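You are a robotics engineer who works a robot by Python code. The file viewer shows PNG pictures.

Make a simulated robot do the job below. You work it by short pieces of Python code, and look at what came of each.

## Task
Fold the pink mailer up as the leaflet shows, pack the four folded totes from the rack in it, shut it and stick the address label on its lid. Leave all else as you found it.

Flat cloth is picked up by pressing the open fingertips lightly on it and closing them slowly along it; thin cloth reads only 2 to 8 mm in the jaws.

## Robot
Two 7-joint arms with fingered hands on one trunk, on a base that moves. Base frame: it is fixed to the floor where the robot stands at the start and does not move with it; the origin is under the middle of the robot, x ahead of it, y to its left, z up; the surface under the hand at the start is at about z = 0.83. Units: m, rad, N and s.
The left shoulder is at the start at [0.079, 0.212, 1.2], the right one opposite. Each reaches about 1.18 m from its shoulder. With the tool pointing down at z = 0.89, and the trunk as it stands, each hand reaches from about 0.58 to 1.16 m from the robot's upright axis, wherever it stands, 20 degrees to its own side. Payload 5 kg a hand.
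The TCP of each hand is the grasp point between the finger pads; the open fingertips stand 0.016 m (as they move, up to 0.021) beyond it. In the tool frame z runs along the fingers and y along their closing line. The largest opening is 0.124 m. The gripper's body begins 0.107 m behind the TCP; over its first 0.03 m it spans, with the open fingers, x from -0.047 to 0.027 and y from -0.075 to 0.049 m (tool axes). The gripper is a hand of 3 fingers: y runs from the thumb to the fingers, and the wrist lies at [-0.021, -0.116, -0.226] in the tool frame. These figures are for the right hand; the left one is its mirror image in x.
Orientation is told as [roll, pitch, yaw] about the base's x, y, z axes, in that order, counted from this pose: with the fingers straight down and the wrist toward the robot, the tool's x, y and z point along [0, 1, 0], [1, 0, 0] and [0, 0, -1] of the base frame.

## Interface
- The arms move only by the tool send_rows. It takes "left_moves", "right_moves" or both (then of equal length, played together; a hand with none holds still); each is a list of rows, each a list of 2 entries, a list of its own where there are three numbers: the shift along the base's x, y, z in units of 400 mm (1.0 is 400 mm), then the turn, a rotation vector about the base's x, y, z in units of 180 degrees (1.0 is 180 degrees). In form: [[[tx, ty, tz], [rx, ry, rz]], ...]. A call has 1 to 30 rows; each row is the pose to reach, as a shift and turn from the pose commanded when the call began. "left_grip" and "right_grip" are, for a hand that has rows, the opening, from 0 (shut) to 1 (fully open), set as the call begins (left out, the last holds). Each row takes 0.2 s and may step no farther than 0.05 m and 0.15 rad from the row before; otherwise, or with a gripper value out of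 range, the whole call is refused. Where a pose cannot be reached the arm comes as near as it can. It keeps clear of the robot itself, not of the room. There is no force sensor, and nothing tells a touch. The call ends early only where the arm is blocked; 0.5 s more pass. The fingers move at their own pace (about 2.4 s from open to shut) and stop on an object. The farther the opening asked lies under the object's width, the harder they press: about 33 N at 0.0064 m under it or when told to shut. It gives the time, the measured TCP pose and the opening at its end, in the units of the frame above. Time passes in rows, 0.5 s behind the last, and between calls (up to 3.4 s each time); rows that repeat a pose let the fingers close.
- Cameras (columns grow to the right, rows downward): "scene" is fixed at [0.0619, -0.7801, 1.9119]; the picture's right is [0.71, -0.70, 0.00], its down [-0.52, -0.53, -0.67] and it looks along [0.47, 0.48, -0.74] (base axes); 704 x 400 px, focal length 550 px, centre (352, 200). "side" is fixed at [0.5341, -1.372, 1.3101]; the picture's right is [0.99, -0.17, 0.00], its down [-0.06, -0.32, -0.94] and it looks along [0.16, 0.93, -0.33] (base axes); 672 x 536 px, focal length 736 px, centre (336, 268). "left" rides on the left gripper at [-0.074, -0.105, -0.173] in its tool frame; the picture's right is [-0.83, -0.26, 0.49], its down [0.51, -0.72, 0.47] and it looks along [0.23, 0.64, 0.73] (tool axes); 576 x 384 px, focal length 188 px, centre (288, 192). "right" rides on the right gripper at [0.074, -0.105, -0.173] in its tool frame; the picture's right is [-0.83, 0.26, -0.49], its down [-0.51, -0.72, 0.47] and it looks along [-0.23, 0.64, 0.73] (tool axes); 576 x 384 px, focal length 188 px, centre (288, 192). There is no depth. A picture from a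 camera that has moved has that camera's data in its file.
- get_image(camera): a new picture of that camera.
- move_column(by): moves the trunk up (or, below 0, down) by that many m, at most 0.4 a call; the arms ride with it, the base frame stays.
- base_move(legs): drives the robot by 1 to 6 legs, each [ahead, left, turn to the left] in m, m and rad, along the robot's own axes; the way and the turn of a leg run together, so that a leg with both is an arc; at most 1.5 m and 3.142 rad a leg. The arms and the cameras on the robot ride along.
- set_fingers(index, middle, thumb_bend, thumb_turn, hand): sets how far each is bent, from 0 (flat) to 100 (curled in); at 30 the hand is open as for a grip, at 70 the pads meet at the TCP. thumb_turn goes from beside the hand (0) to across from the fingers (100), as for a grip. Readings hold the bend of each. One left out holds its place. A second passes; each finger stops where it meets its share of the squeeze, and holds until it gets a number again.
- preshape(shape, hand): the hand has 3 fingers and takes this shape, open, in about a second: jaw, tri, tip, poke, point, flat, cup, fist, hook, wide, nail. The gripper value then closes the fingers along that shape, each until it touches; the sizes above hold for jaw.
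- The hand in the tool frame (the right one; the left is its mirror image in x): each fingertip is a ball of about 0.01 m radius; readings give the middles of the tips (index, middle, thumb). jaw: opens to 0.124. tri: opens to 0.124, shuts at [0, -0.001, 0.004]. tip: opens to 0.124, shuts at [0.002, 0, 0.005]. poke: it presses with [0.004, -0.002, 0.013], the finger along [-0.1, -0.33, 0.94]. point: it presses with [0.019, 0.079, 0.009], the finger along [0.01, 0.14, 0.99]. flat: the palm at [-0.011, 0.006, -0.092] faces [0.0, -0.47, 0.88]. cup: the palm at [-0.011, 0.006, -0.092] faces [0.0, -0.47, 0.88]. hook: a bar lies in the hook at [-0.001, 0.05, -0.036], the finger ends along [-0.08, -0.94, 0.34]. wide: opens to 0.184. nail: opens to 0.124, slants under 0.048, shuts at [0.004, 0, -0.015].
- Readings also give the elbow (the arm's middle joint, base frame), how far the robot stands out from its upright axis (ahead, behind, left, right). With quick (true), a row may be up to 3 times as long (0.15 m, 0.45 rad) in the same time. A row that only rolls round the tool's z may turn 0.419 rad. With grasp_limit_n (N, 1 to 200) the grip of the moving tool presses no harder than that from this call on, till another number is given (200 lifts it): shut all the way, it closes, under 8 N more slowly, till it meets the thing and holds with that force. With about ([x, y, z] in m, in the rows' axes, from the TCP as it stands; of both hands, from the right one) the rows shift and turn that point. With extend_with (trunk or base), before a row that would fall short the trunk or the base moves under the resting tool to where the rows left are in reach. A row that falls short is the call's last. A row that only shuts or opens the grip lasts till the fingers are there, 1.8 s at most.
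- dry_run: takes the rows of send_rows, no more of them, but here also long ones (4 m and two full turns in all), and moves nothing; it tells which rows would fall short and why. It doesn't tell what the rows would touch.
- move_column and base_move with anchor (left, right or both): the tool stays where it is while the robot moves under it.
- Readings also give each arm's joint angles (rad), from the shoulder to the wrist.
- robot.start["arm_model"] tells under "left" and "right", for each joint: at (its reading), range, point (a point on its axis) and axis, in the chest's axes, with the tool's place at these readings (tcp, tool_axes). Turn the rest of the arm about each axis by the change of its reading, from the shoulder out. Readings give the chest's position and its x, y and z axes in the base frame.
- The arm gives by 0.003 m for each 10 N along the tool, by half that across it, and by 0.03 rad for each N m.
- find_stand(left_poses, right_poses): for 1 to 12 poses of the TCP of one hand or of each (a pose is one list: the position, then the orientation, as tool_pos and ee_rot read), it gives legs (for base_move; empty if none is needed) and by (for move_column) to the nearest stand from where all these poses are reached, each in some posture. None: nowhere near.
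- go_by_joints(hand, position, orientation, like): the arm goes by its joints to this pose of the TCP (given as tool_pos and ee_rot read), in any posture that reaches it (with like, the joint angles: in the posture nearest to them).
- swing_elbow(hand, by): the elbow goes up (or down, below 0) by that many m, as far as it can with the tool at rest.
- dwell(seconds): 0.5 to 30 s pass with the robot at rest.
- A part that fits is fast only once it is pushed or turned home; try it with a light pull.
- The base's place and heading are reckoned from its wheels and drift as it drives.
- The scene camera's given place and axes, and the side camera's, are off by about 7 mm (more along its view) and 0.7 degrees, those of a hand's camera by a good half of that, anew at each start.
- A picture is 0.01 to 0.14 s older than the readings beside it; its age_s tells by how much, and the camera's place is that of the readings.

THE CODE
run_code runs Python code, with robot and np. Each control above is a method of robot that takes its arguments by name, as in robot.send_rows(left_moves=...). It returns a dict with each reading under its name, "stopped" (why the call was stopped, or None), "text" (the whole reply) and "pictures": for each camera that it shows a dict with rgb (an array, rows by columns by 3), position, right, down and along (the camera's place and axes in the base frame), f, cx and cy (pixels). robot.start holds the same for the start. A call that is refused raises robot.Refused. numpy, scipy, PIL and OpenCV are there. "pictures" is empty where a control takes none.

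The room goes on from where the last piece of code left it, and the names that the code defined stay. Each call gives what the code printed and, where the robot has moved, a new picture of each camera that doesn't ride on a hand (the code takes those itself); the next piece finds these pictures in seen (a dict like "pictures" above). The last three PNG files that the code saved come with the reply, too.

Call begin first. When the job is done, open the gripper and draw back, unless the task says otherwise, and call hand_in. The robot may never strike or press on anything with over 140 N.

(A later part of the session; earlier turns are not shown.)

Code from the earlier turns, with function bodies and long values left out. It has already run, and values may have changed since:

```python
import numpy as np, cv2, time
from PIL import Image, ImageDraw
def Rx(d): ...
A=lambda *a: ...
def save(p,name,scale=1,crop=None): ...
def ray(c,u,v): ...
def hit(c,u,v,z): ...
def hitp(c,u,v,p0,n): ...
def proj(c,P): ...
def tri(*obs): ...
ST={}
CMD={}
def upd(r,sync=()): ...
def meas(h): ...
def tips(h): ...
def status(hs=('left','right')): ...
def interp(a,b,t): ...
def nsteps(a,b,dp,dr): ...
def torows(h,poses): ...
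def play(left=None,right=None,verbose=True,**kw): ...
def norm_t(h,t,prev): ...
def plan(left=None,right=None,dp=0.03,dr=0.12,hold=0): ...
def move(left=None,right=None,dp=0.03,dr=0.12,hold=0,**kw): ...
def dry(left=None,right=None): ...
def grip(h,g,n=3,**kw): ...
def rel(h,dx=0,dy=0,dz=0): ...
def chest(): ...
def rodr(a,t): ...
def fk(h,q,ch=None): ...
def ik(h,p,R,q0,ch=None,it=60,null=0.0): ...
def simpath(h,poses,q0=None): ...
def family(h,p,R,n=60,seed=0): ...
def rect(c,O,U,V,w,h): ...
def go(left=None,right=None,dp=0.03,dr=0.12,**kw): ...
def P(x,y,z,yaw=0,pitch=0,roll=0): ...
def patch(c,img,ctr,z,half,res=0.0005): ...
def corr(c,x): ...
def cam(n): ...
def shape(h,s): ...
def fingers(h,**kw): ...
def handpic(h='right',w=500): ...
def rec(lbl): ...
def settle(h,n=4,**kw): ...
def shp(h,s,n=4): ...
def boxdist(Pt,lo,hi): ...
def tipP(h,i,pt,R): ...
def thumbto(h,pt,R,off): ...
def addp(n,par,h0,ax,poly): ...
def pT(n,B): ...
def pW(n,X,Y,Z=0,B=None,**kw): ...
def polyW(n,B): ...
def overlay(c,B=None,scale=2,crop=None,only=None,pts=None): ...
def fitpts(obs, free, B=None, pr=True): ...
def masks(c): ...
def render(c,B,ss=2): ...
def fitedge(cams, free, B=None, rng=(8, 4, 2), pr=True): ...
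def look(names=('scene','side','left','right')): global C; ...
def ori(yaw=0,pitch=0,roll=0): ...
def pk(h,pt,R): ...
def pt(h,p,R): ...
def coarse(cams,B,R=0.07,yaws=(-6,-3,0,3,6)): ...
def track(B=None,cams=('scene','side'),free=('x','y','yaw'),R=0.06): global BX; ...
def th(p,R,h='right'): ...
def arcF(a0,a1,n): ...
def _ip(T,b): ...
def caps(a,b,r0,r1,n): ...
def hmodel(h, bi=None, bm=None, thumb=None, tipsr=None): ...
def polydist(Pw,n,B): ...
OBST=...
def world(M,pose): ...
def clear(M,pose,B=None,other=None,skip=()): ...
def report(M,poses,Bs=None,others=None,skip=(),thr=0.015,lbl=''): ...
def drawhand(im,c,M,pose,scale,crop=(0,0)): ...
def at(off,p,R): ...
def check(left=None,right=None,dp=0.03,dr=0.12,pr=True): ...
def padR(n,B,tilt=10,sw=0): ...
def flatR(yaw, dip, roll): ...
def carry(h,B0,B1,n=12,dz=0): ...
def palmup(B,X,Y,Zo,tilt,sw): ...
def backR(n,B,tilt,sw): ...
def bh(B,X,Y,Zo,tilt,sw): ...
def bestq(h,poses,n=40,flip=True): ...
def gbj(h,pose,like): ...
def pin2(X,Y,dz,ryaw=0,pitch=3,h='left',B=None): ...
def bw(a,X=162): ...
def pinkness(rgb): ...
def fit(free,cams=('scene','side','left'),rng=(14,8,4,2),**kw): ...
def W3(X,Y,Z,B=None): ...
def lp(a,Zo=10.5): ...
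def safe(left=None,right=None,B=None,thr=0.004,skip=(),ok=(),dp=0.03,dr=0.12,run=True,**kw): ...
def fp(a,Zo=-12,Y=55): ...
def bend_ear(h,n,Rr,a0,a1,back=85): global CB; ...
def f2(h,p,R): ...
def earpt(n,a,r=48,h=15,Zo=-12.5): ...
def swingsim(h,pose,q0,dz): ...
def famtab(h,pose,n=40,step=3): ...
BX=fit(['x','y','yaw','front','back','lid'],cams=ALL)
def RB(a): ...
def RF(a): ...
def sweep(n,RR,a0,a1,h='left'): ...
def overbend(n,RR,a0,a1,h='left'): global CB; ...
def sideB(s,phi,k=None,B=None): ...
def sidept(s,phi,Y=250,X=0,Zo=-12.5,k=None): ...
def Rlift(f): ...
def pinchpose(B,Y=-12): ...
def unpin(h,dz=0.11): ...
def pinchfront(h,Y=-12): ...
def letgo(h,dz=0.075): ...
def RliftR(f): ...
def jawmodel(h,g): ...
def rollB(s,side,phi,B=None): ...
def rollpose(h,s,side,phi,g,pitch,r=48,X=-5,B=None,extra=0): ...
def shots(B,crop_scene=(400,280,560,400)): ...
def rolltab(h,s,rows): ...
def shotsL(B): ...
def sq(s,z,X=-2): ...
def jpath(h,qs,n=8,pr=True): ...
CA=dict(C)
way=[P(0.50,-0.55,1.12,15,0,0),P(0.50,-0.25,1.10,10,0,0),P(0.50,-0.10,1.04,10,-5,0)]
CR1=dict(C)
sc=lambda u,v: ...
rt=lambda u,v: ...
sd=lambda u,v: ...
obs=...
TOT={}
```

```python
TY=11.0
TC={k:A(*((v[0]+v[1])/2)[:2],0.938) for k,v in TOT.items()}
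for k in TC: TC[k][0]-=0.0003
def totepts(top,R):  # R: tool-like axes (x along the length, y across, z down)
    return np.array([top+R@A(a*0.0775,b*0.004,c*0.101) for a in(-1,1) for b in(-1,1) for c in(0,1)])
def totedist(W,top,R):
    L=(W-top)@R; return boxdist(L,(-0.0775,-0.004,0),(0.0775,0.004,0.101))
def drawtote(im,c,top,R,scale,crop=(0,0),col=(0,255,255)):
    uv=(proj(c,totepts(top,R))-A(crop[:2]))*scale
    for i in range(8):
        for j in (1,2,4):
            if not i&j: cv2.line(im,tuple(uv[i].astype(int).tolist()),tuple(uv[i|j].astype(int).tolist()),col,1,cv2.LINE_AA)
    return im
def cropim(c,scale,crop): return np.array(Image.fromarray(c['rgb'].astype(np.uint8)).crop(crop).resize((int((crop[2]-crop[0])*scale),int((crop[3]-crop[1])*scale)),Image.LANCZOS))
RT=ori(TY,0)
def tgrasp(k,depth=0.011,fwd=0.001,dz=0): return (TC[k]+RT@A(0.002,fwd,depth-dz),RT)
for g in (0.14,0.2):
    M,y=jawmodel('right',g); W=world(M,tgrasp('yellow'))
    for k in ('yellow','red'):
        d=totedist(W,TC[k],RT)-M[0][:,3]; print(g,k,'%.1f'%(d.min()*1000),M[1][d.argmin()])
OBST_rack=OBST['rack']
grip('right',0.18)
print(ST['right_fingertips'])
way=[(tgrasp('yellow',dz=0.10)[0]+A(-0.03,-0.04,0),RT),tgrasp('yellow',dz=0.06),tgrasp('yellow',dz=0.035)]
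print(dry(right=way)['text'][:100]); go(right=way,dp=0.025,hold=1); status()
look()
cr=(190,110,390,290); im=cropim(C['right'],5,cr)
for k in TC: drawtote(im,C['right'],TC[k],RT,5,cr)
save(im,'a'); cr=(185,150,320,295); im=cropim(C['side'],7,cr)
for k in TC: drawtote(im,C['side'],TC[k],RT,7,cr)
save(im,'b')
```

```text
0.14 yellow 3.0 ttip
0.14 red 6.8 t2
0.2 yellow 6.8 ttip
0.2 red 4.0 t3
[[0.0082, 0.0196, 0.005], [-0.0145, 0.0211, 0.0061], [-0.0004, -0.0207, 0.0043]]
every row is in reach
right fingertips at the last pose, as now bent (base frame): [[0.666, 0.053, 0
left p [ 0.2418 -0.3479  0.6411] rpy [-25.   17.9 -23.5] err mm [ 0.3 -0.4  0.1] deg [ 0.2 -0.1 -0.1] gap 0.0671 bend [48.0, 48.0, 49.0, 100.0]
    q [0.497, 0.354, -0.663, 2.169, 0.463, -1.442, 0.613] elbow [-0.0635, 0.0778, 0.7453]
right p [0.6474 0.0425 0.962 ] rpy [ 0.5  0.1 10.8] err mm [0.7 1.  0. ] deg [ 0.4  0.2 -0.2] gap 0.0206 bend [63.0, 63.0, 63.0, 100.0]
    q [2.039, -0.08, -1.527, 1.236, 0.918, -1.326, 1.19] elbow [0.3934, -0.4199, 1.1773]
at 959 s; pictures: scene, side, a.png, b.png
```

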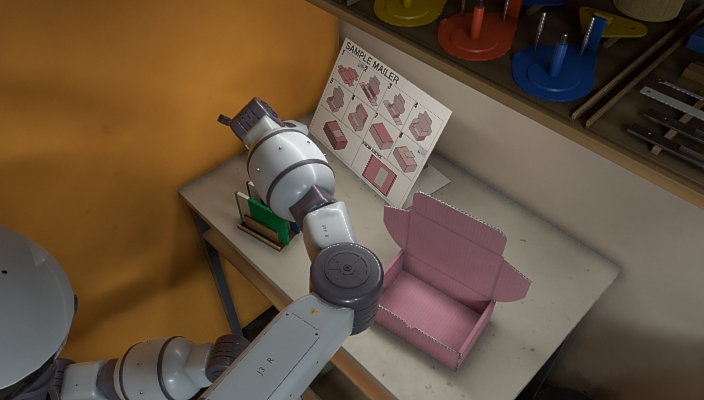

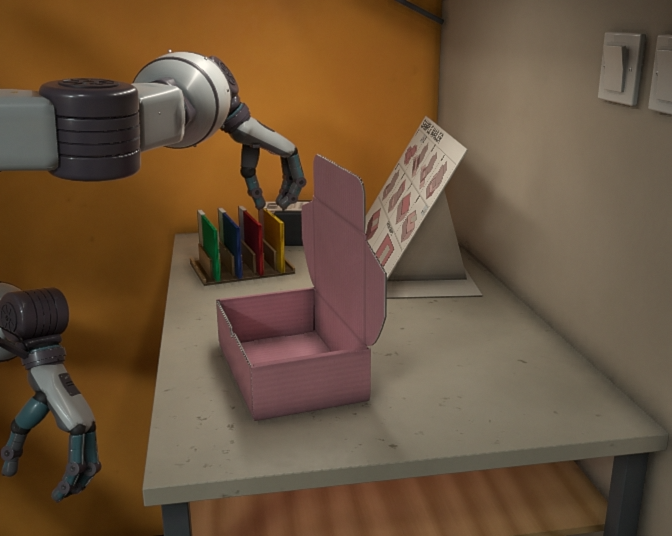

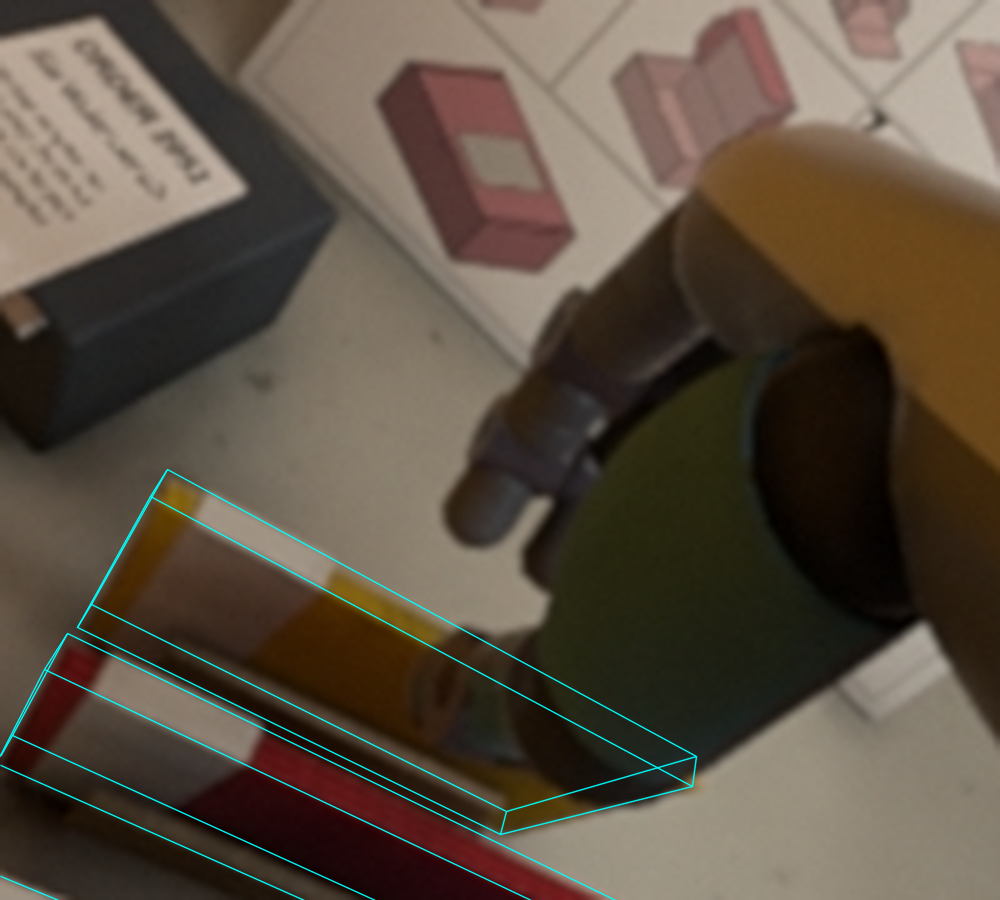

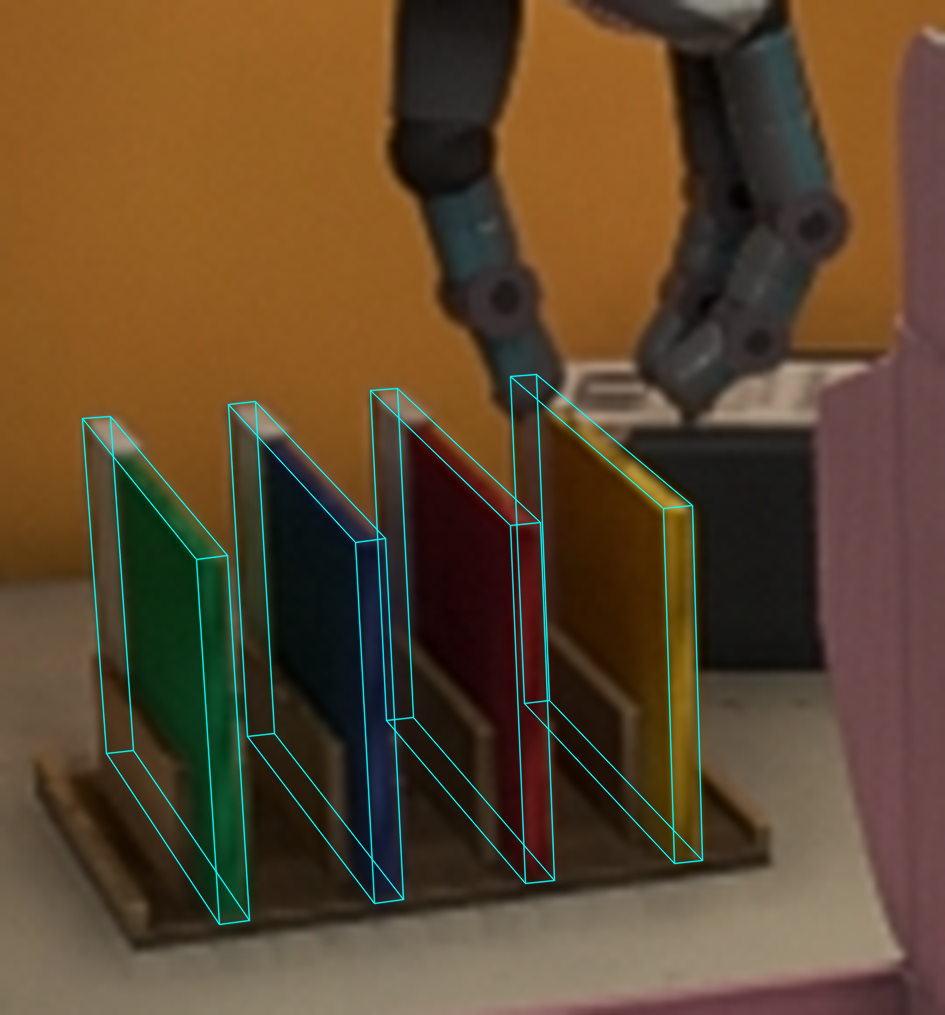

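```python
def picktote(k):
    go(right=[tgrasp(k,0.012,0)],dp=0.008,hold=1)
    grip('right',0,grasp_limit_n=15)
    print(k,'gap',ST['right_finger_gap'],np.array(ST['right_fingertips'])[:,1],((meas('right')[0]-CMD['right'][0])*1000).round(1))
    go(right=[tgrasp(k,0.012,0,dz=0.03)],dp=0.006)
    go(right=[tgrasp(k,0.012,0,dz=0.12)],dp=0.015,hold=1)
    print('gap',ST['right_finger_gap'])
def held(depth=0.012):
    p,R=meas('right'); return (p-R@A(0.002,0,depth),R)
picktote('yellow')
look()
cr=(150,110,390,330); im=cropim(C['right'],4,cr); drawtote(im,C['right'],*held(),4,cr); save(im,'a')
cr=(185,110,330,295); im=cropim(C['side'],5,cr); drawtote(im,C['side'],*held(),5,cr); save(im,'b')
```

```text
yellow gap 0.0033 [ 0.0115  0.0118 -0.0117] [ 0.2 -0.   0.2]
gap 0.0027
at 965 s; pictures: scene, side, a.png, b.png
```

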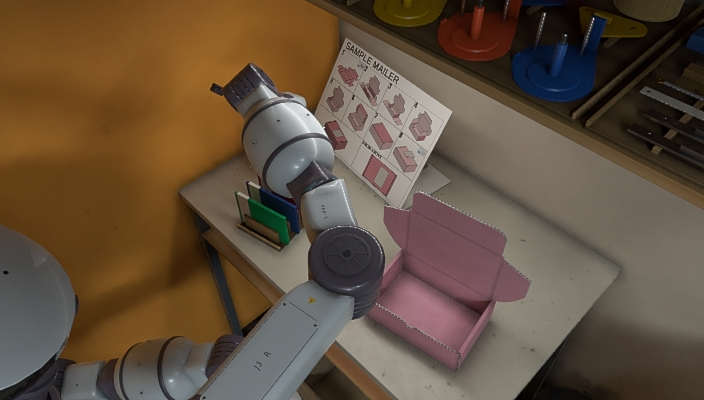

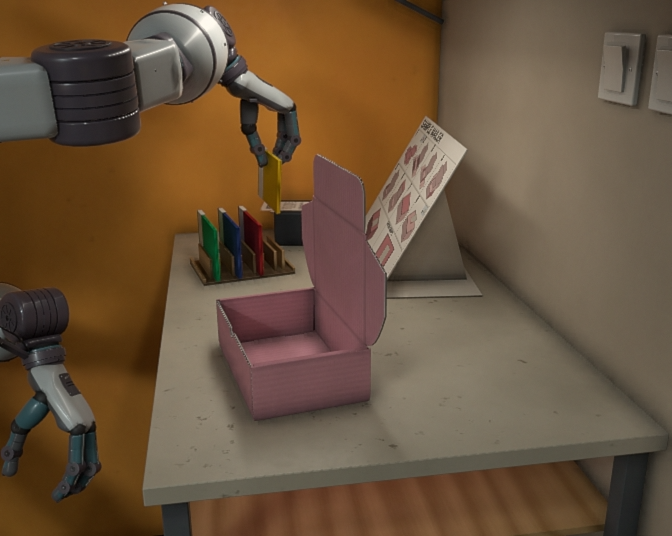

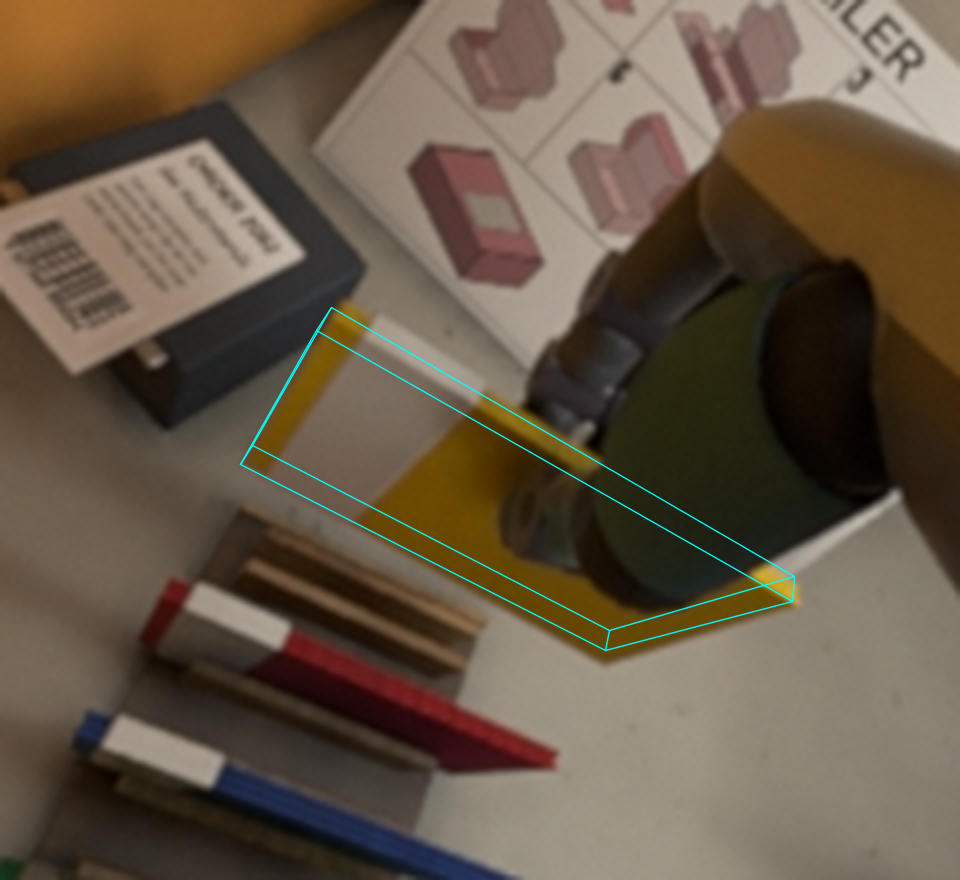

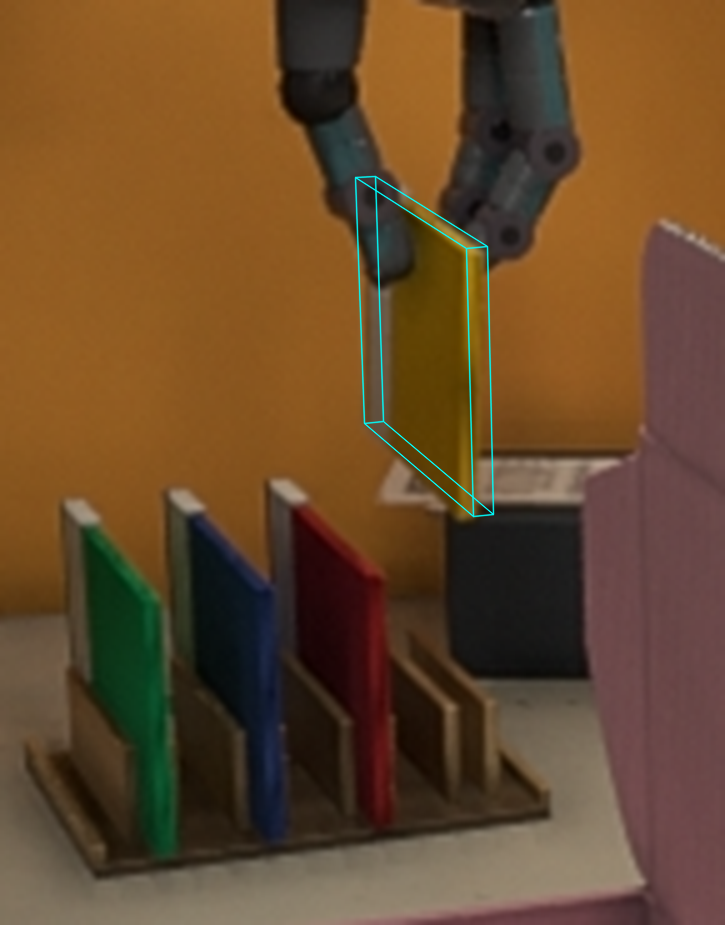

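```python
def laypose(Xb,zb,th,slip=3,depth=0.012):
    Rt=ori(BX['yaw'],-(th-slip)); R=ori(BX['yaw'],-th); bot=W3(Xb,0,zb)
    tcp=bot-Rt@A(0,0,0.101-depth)+Rt@A(0.002,0,0)
    return (tcp,R),(bot-Rt@A(0,0,0.101),Rt)
def showclear(M,p,tote=None,lbl=''):
    c=clear(M,p,BX); s='; '.join('%s %.0f(%s)'%(n,d*1000,l) for n,(d,l) in sorted(c.items(),key=lambda t:t[1][0]) if d<0.03 and n[:3]!='ear')
    if tote is not None:
        d=totedist(world(M,p),*tote)-M[0][:,3]; f=np.array([l[0] in 'im' for l in M[1]]); s+=' | tote thumb %.0f fingers %.0f'%(d[~f].min()*1000,d[f].min()*1000)
    R0_,t0=pT('base',BX); print(lbl,'tcp',(R0_.T@(p[0]-t0)*1000).round(0),s)
M0,_=jawmodel('right',0.04)
for h0 in (0,24):
    for th in (35,40,45,50):
        p,t=laypose(62,h0+5,th); showclear(M0,p,t,'h0 %d th %d'%(h0,th)); showclear(jawmodel('right',0.3)[0],p,t,'      open .3')
def thumbpose(Xb,h0,sig,pitch,g,r=93):
    # thumb tip under the tote, which stands on (Xb,h0) at sig degrees over the horizontal
    Rt=ori(BX['yaw'],-(90-sig)); bot=W3(Xb,0,h0+4*np.cos(np.radians(sig))); M,y=jawmodel('right',g)
    tip=bot+Rt@A(0,-0.0135,-r/1000); return at(A(0,-y-0.001,0.003),tip,ori(BX['yaw'],pitch)),(bot-Rt@A(0,0,0.101),Rt),M
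for sig,pit,g,r in ((50,-40,0.3,88),(45,-28,0.35,92),(38,-18,0.4,96),(30,-12,0.45,100),(22,-8,0.5,103)):
    p,t,M=thumbpose(62,0,sig,pit,g,r); showclear(M,p,t,'sig %d'%sig)
```

```text
h0 0 th 35 tcp [15.  2. 80.] front 27(t1) | tote thumb -3 fingers -2
      open .3 tcp [15.  2. 80.] lid 16(m2); front 24(t1) | tote thumb 14 fingers 14
h0 0 th 40 tcp [ 8.  2. 76.] front 15(t1) | tote thumb -3 fingers -2
      open .3 tcp [ 8.  2. 76.] front 11(t1); lid 26(m2) | tote thumb 14 fingers 14
h0 0 th 45 tcp [ 2.  2. 71.] front 2(t1) | tote thumb -3 fingers -2
      open .3 tcp [ 2.  2. 71.] front -1(t1) | tote thumb 14 fingers 14
h0 0 th 50 tcp [-3.  2. 66.] front -8(t1) | tote thumb -3 fingers -2
      open .3 tcp [-3.  2. 66.] front -12(t1) | tote thumb 14 fingers 14
h0 24 th 35 tcp [ 15.   2. 104.]  | tote thumb -3 fingers -2
      open .3 tcp [ 15.   2. 104.] lid 16(m2) | tote thumb 14 fingers 14
h0 24 th 40 tcp [  8.   2. 100.]  | tote thumb -3 fingers -2
      open .3 tcp [  8.   2. 100.] lid 25(m2) | tote thumb 14 fingers 14
h0 24 th 45 tcp [ 2.  2. 95.] front 22(t1) | tote thumb -3 fingers -2
      open .3 tcp [ 2.  2. 95.] front 19(t1) | tote thumb 14 fingers 14
h0 24 th 50 tcp [-3.  2. 90.] front 10(t1) | tote thumb -3 fingers -2
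      open .3 tcp [-3.  2. 90.] front 7(t1) | tote thumb 14 fingers 14
sig 50 tcp [15.  0. 82.] lid 18(m2); front 20(t1) | tote thumb -1 fingers 29
sig 45 tcp [14.  0. 76.] lid 9(m2); back 25(mtip); front 28(t1) | tote thumb -4 fingers 33
sig 38 tcp [11.  0. 65.] lid 1(m1); back 13(m2); front 30(t1) | tote thumb -5 fingers 29
sig 30 tcp [ 6.  0. 53.] lid -1(m1); back 6(m2); front 24(t2) | tote thumb -4 fingers 22
sig 22 tcp [ 2. -0. 39.] lid -2(m1); back 4(m2); front 17(t1); base 19(ttip); table 21(ttip) | tote thumb -3 fingers 12
at 965 s; pictures: none, as the robot has not moved
```

```python
Xb=54
for h0 in (0,8,24):
    print('h0',h0)
    p,t=laypose(Xb,h0+4,38); showclear(M0,p,t,'lay'); showclear(jawmodel('right',0.33)[0],p,t,'  open')
    for sig,pit,g,r in ((48,-34,0.33,88),(42,-27,0.33,93),(35,-20,0.33,98),(28,-15,0.33,104),(24,-12,0.33,112)):
        p,t,M=thumbpose(Xb,h0,sig,pit,g,r); showclear(M,p,t,'sig %d'%sig)
```

```text
h0 0
lay tcp [ 3.  2. 77.] front 14(t1) | tote thumb -3 fingers -2
  open tcp [ 3.  2. 77.] front 11(t1); lid 28(m2) | tote thumb 16 fingers 16
sig 48 tcp [ 9. -0. 79.] lid 19(m2); front 20(t1) | tote thumb -3 fingers 33
sig 42 tcp [ 2. -0. 72.] front 20(t1); lid 23(m2) | tote thumb -4 fingers 29
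sig 35 tcp [-6. -0. 62.] front 15(t2); lid 23(m1) | tote thumb -3 fingers 21
sig 28 tcp [-15.   0.  51.] front 7(t2); lid 27(m1); base 29(ttip) | tote thumb -1 fingers 13
sig 24 tcp [-24.  -0.  46.] front -1(t2); base 26(ttip); table 28(ttip) | tote thumb 4 fingers 7
h0 8
lay tcp [ 3.  2. 85.] front 21(t1) | tote thumb -3 fingers -2
  open tcp [ 3.  2. 85.] front 18(t1); lid 28(m2) | tote thumb 16 fingers 16
sig 48 tcp [ 9. -0. 87.] lid 19(m2); front 27(t1) | tote thumb -3 fingers 33
sig 42 tcp [ 2. -0. 80.] lid 22(m2); front 26(t2) | tote thumb -4 fingers 29
sig 35 tcp [-6. -0. 70.] front 19(t2); lid 23(m1) | tote thumb -3 fingers 21
sig 28 tcp [-15.   0.  59.] front 10(t2); lid 27(m1) | tote thumb -1 fingers 13
sig 24 tcp [-24.  -0.  54.] front 3(t2) | tote thumb 4 fingers 7
h0 24
lay tcp [  3.   2. 101.]  | tote thumb -3 fingers -2
  open tcp [  3.   2. 101.] lid 28(m2) | tote thumb 16 fingers 16
sig 48 tcp [  9.  -0. 103.] lid 19(m2) | tote thumb -3 fingers 33
sig 42 tcp [ 2. -0. 96.] lid 22(m2) | tote thumb -4 fingers 29
sig 35 tcp [-6. -0. 86.] lid 23(m1); front 28(t2) | tote thumb -3 fingers 21
sig 28 tcp [-15.   0.  75.] front 17(t2); lid 27(m1) | tote thumb -1 fingers 13
sig 24 tcp [-24.  -0.  70.] front 9(t2) | tote thumb 4 fingers 7
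at 965 s; pictures: none, as the robot has not moved
```

```python
Xb=60
def letdown(h0):
    return [thumbpose(Xb,h0,sig,pit,0.33,r) for sig,pit,r in ((48,-36,88),(42,-28,93),(37,-20,98),(36,-13,108),(38,-10,120))]
for p,t,M in letdown(0): showclear(M,p,t,'down')
def bring(h0):
    seq=[laypose(0,125,3),laypose(15,90,10),laypose(38,45+h0*0.6,24),laypose(Xb-4,h0+16,36),laypose(Xb,h0+4,39)]
    for p,t in seq: showclear(M0,p,t,'in')
    p0=CMD['right'][0]
    way=[(A(0.61,-0.15,1.055),RT),seq[0][0]]
    go(right=way,dp=0.025)
    go(right=[p for p,t in seq[1:3]],dp=0.012,dr=0.07,hold=1)
    return seq
seq=bring(0)
look()
def held(depth=0.012,slip=3):
    p,R=meas('right'); Rt=R@Rx(slip) if (R@Rx(slip))[0,2]<R[0,2] else R@Rx(-slip); return (p-Rt@A(0.002,0,depth),Rt)
def totshots():
    cr=(170,110,420,340); im=overlay(C['right'],BX,scale=4,crop=cr); im=np.ascontiguousarray(np.array(im)); drawtote(im,C['right'],*held(),4,cr,(255,255,255)); save(im,'a')
    cr=(190,220,400,430); im=cropim(C['side'],4,cr); drawtote(im,C['side'],*held(),4,cr); save(im,'b')
totshots()
```

```text
down tcp [14.  0. 80.] lid 15(m2); front 22(t1) | tote thumb -2 fingers 33
down tcp [ 8.  0. 72.] lid 17(m2); front 22(t1); back 30(m3) | tote thumb -4 fingers 29
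down tcp [ 2.  0. 65.] lid 16(m1); front 22(t2); back 24(m2) | tote thumb -3 fingers 22
down tcp [-6.  0. 66.] lid 16(m1); front 22(t2); back 27(m2) | tote thumb 1 fingers 17
down tcp [-13.   0.  75.] lid 20(m1); front 21(t2) | tote thumb 10 fingers 16
in tcp [  0.   2. 214.] tuck 13(m1); lid 29(m2) | tote thumb -3 fingers -2
in tcp [  4.   2. 178.] tuck 15(m1); lid 16(m1) | tote thumb -3 fingers -2
in tcp [  6.   2. 128.] lid 27(m1) | tote thumb -3 fingers -2
in tcp [ 8.  2. 91.]  | tote thumb -3 fingers -2
in tcp [ 8.  2. 76.] front 15(t1) | tote thumb -3 fingers -2
at 972 s; pictures: scene, side, a.png, b.png
```

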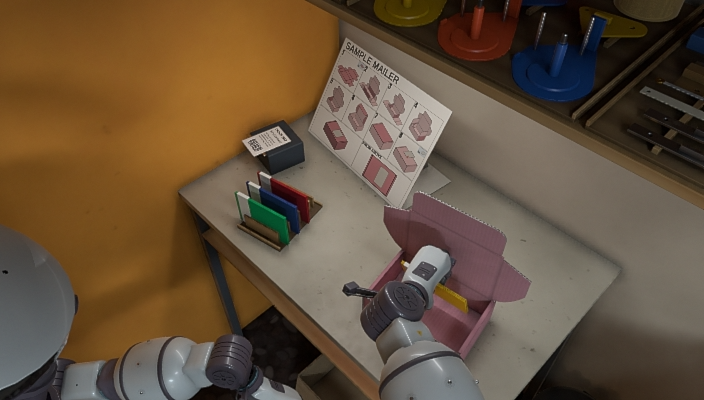

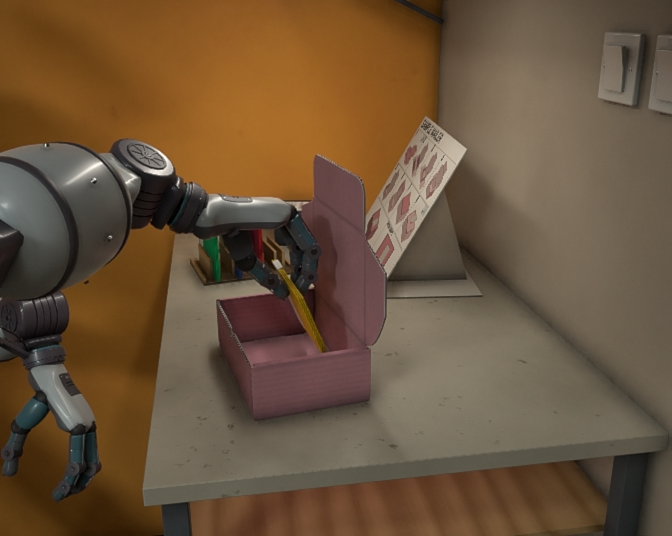

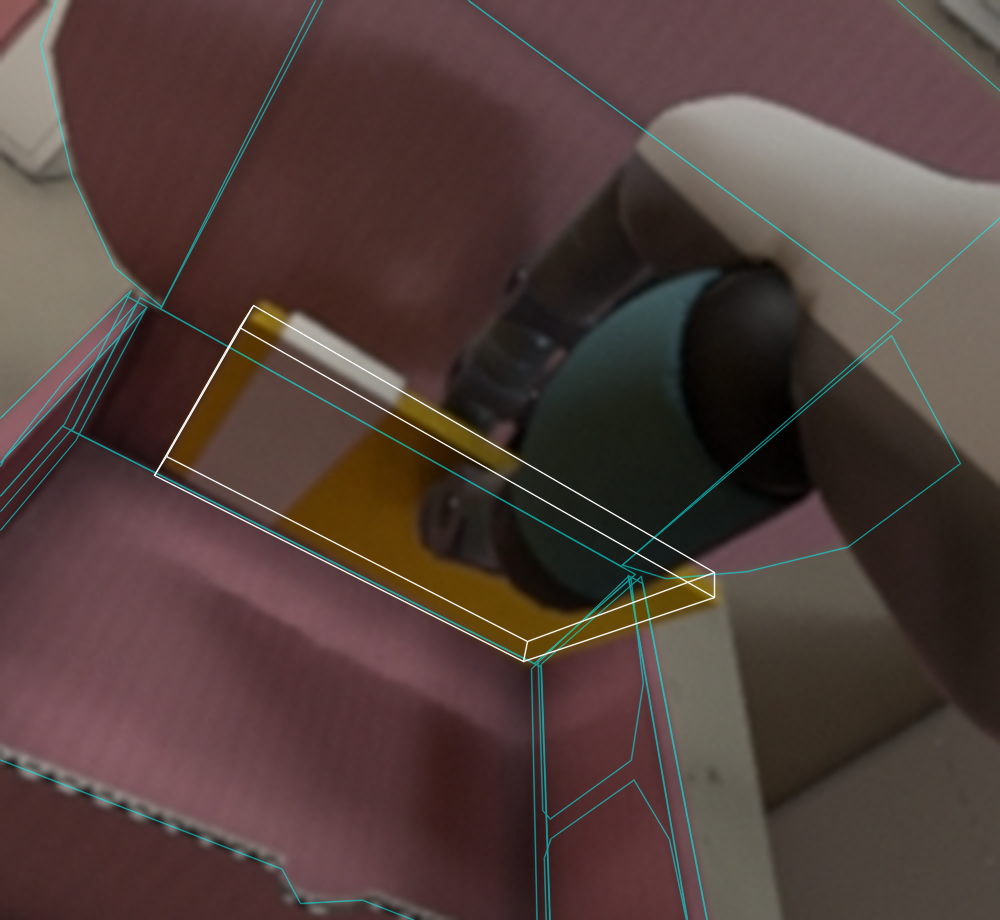

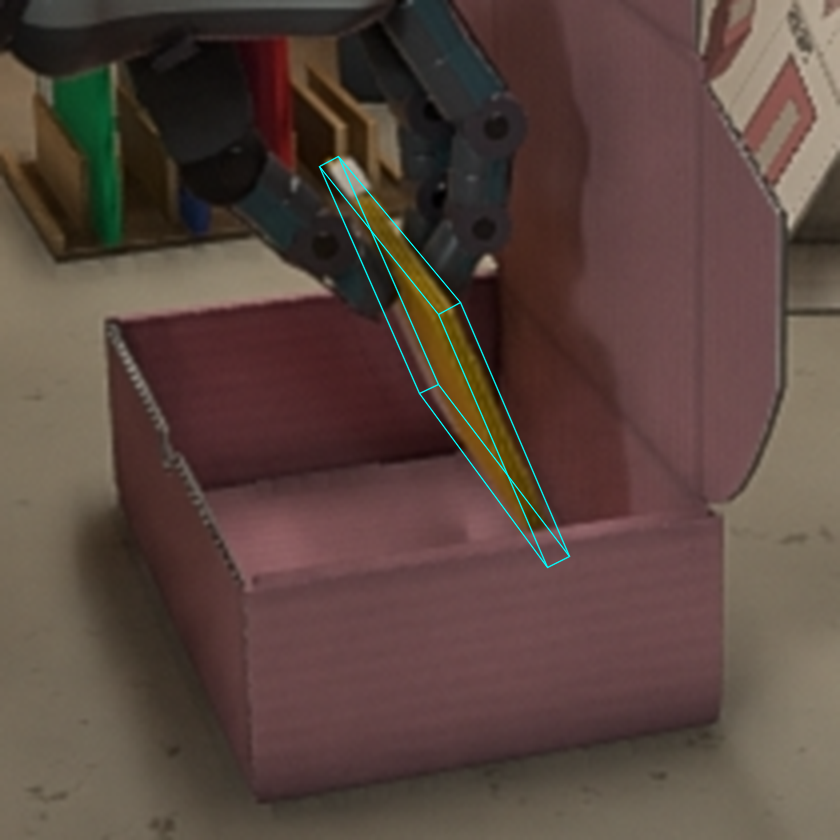

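```python
def finish(seq,h0,shots_=True):
    go(right=[p for p,t in seq[3:]],dp=0.007,dr=0.07,hold=1)
    grip('right',0.33,grasp_limit_n=200)
    if shots_: look(); save(C['right'],'b',4,(170,110,420,340))
    L=letdown(h0)
    go(right=[p for p,t,M in L[1:]],dp=0.004,dr=0.05,hold=2)
    go(right=[(W3(-22,0,125),ori(BX['yaw'],-8))],dp=0.012,hold=1)
    look(); save(overlay(C['right'],BX,scale=4,crop=(130,110,400,360)),'a')
finish(seq,0)
```

```text
at 981 s; pictures: scene, side, b.png, a.png
```

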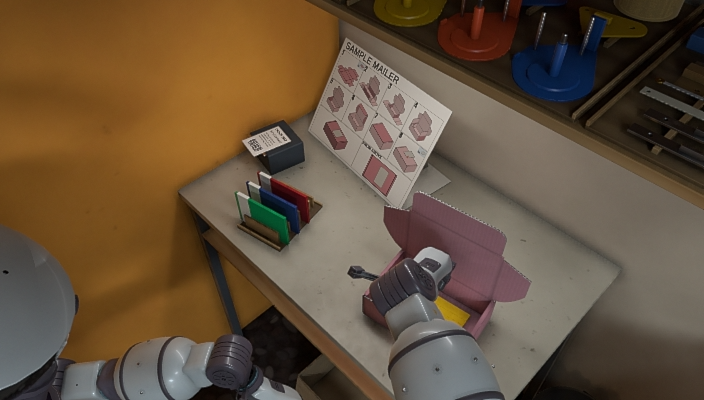

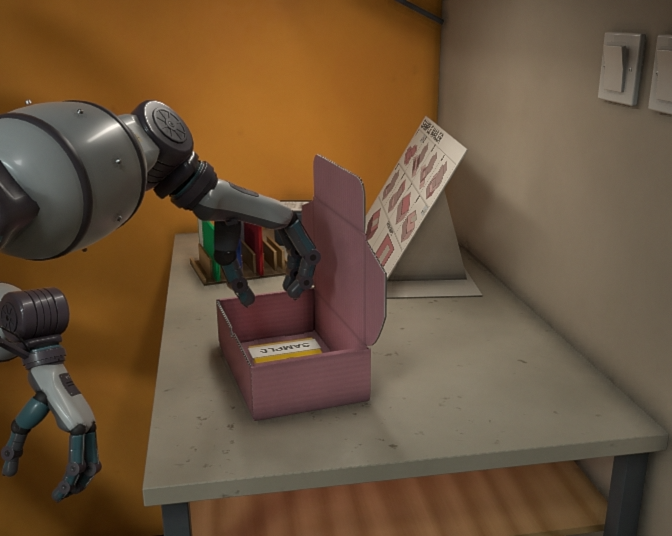

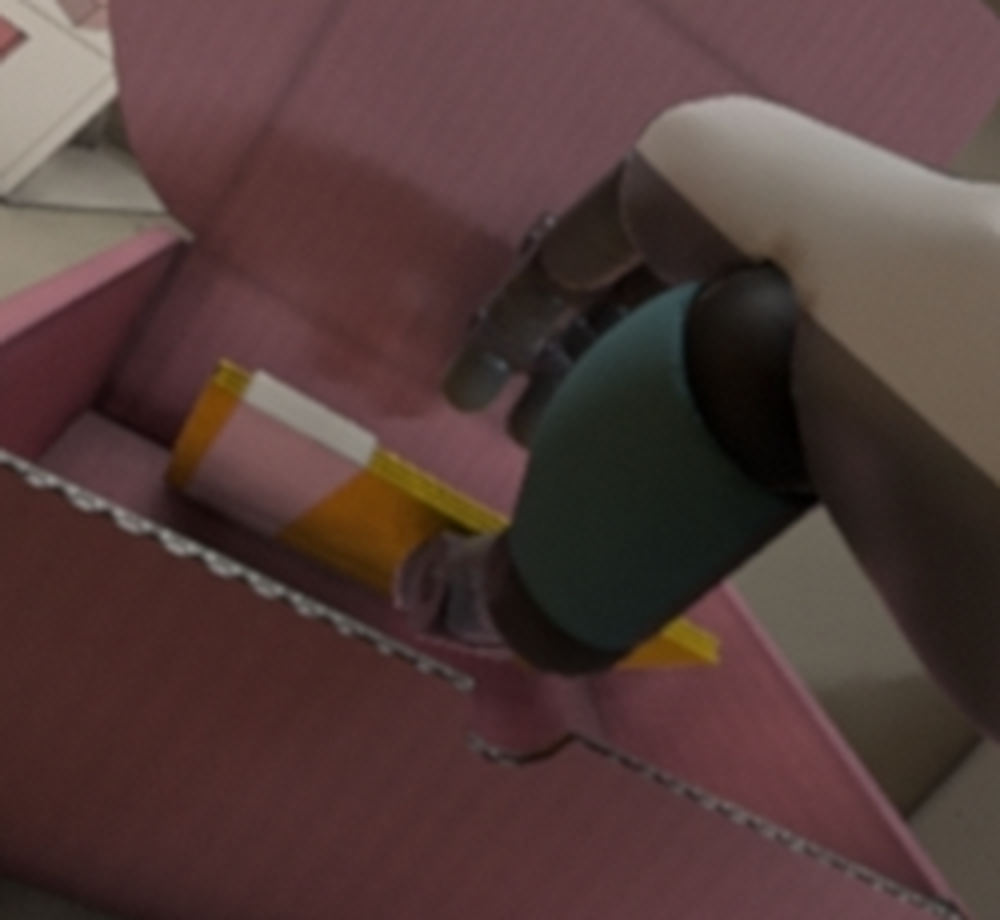

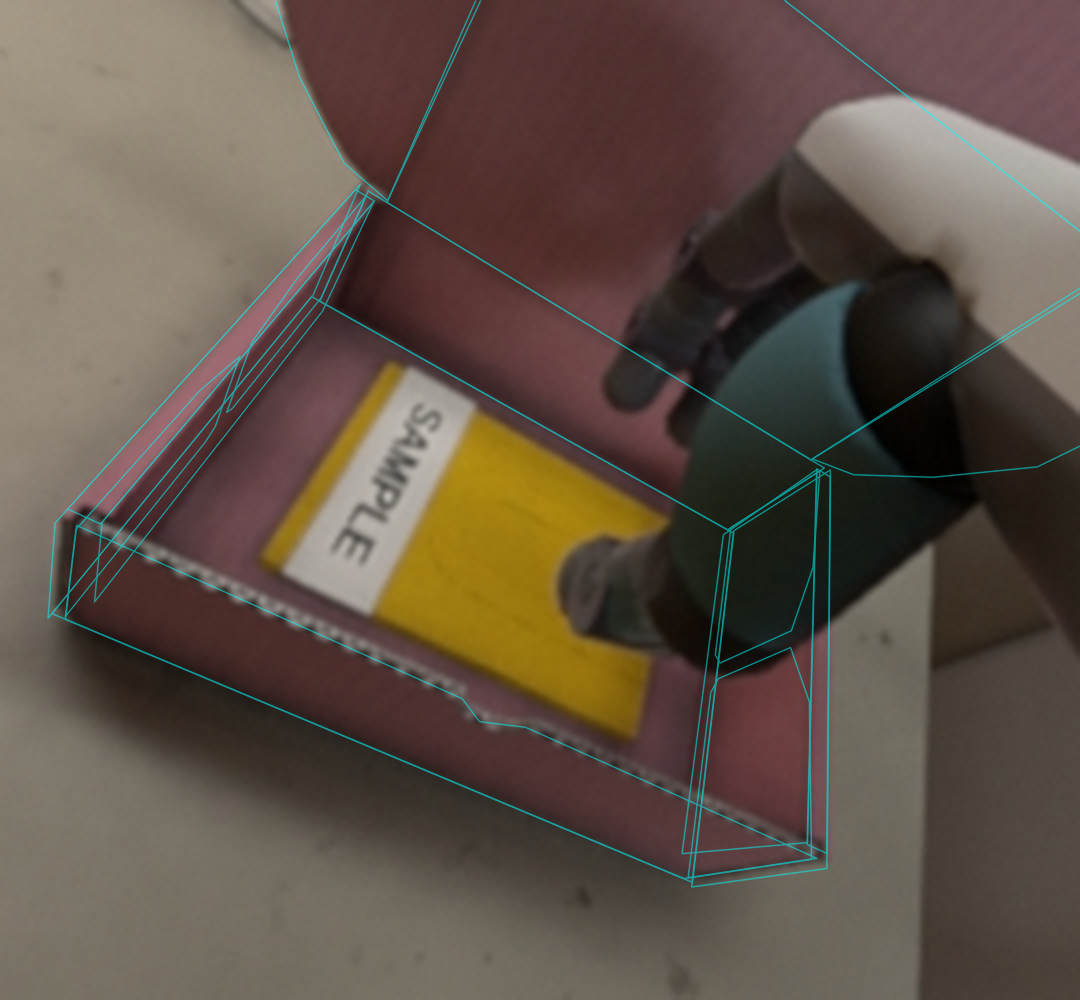

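```python
def inbox(p): R0_,t0=pT('base',BX); return (R0_.T@(p-t0)*1000).round(1)
for u,v in ((390,362),(262,555),(637,733)): print(inbox(hit(C['right'],130+u/4,110+v/4,0.84)))
def fetch(k):
    move(right=[(W3(-30,20,190),ori(BX['yaw'],-3))],dp=0.025,right_grip=0.18)
    go(right=[(A(0.58,-0.15,1.04),RT),tgrasp(k,0.012,0,dz=0.09),tgrasp(k,0.012,0,dz=0.035)],dp=0.025,hold=1)
    print(ST['right_fingertips'])
    look(('right','side')); cr=(190,110,390,290); im=cropim(C['right'],5,cr); drawtote(im,C['right'],TC[k],RT,5,cr); save(im,'c')
fetch('red')
```

```text
[59.8 74.7  8. ]
[-38.2  76.4   8. ]
[-39.2 -80.1   8. ]
[[0.0088, 0.0205, 0.0049], [-0.0152, 0.0213, 0.0047], [0.0006, -0.0216, 0.0039]]
at 987 s; pictures: scene, side, c.png
```

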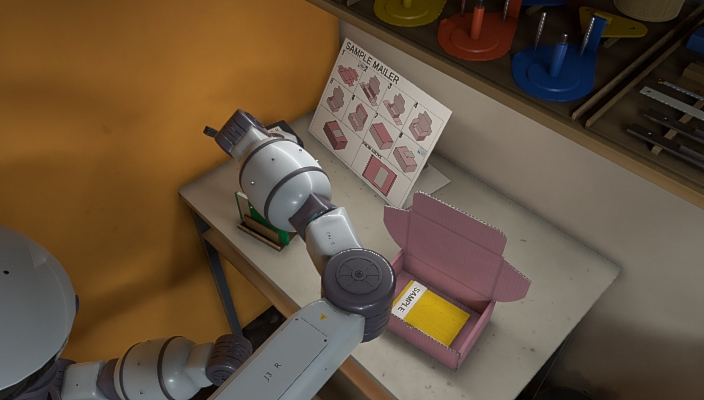

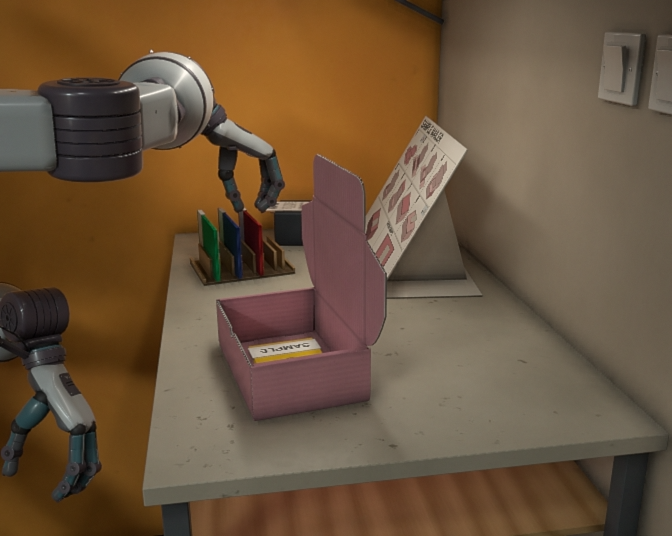

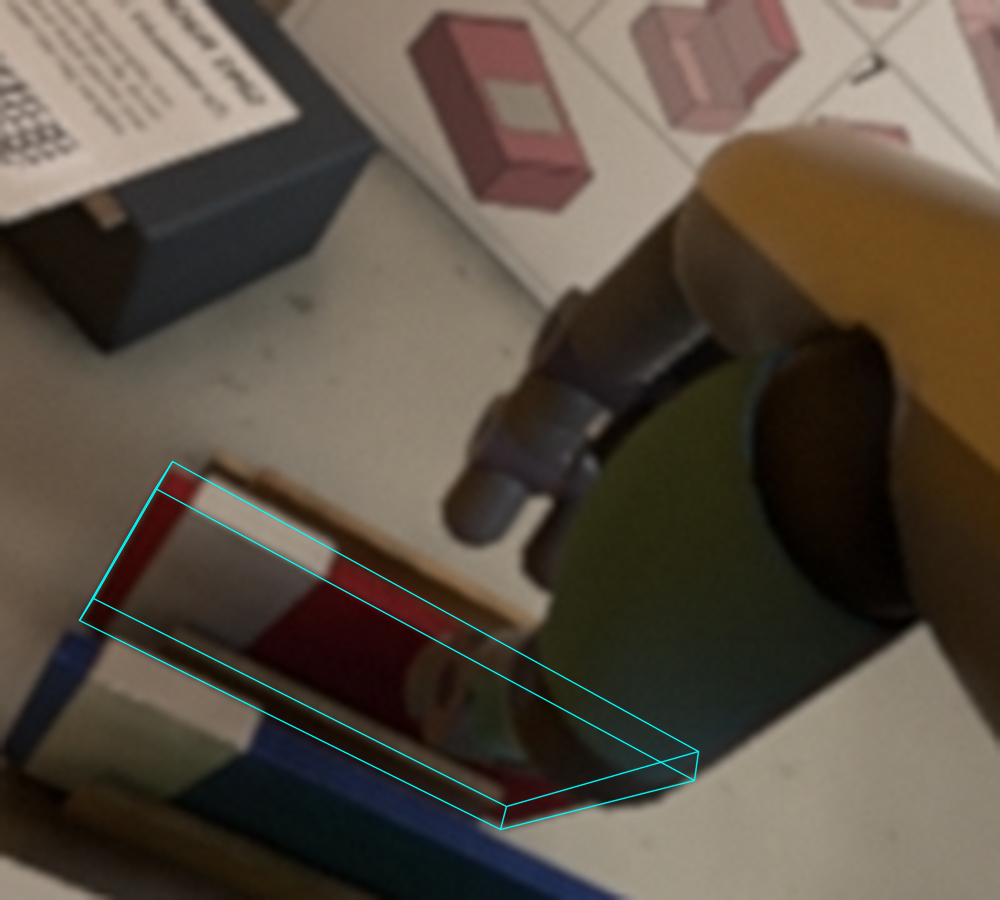

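```python
picktote('red')
Xb=58
import io, contextlib
with contextlib.redirect_stdout(io.StringIO()): seq=bring(8)
look(); totshots()
```

```text
red gap 0.0038 [ 0.0106  0.0112 -0.014 ] [ 1.  -0.2 -0.5]
gap 0.0031
at 999 s; pictures: scene, side, a.png, b.png
```

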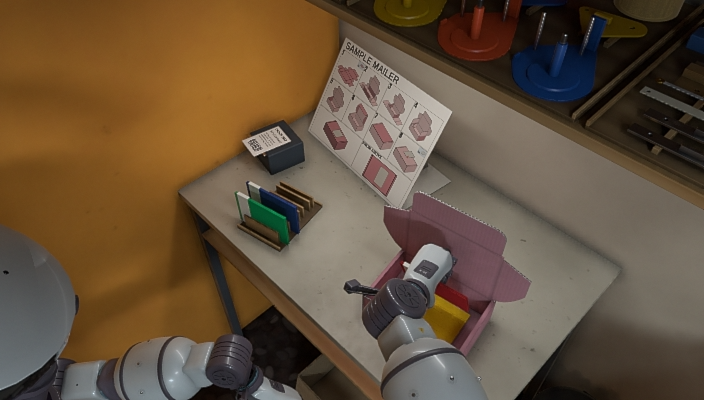

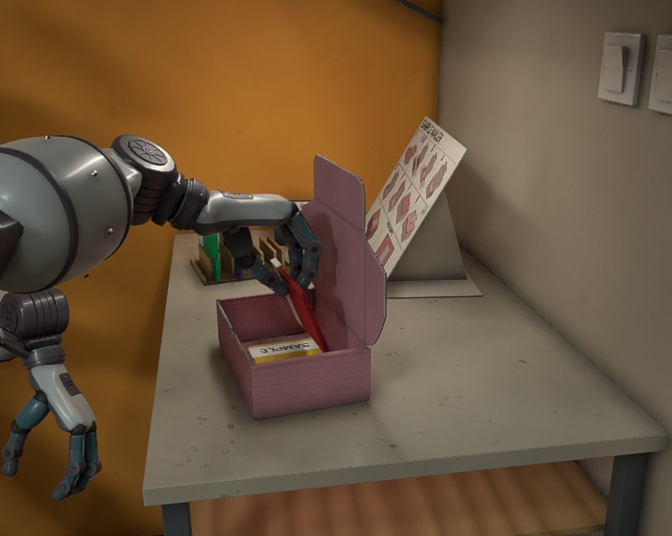

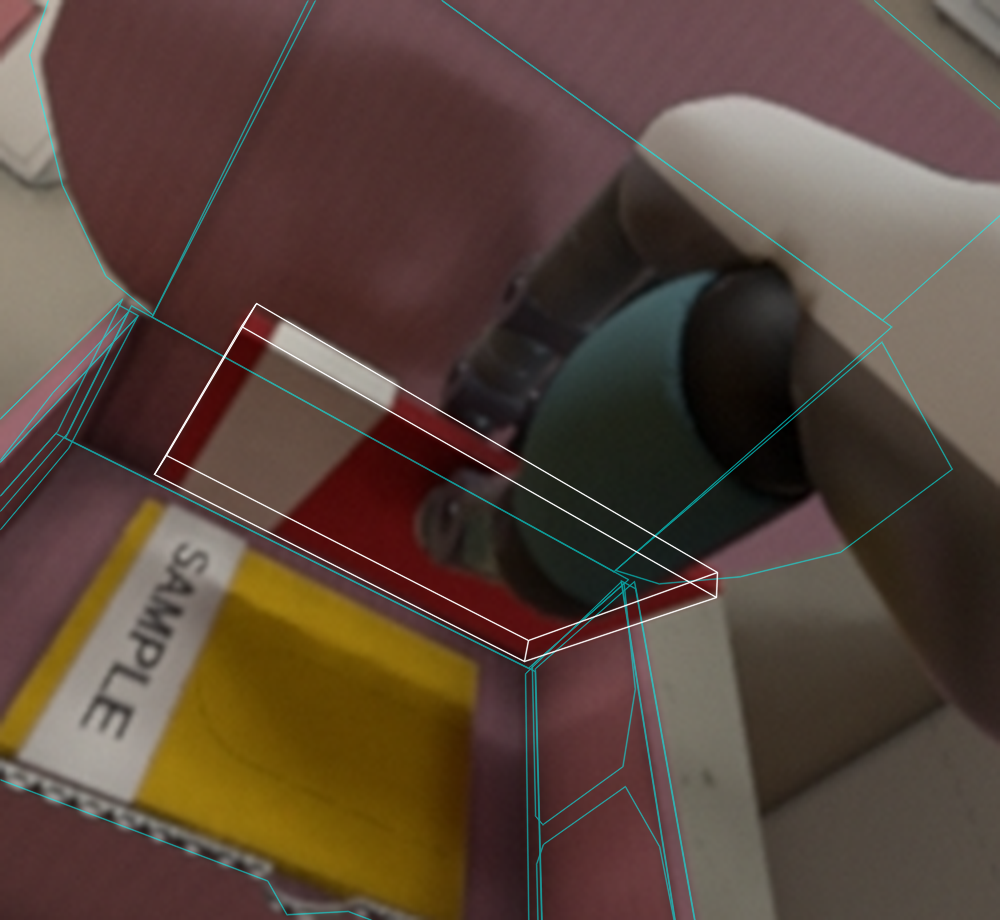

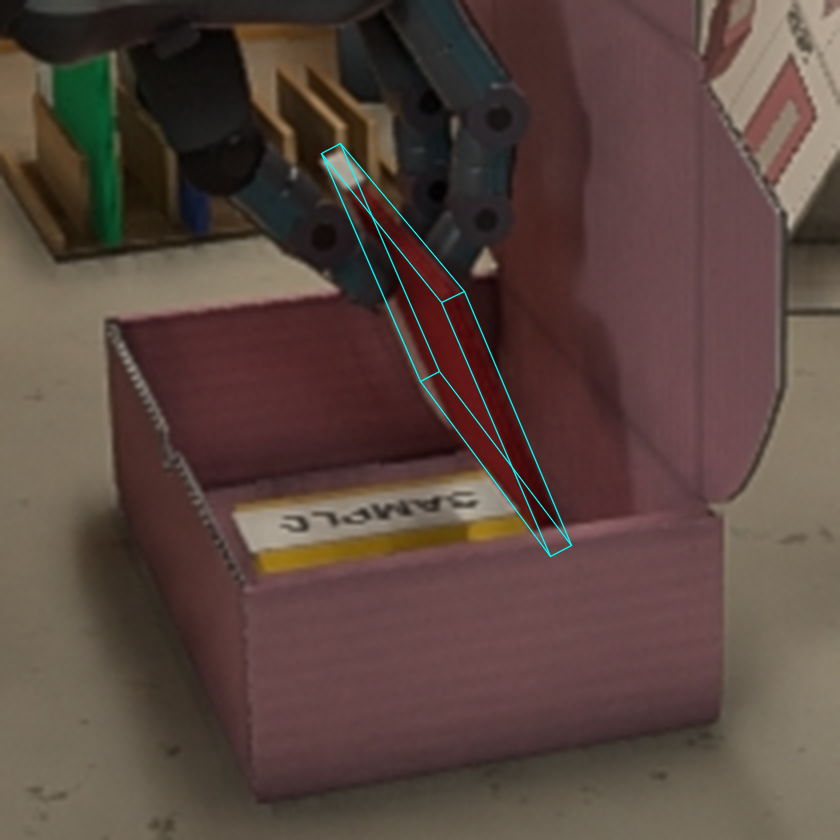

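```python
finish(seq,8,False); CK=dict(C)
fetch('blue')
```

```text
[[0.0094, 0.0209, 0.0042], [-0.016, 0.0207, 0.0042], [-0.0001, -0.0219, 0.0031]]
at 1014 s; pictures: scene, side, a.png, c.png
```

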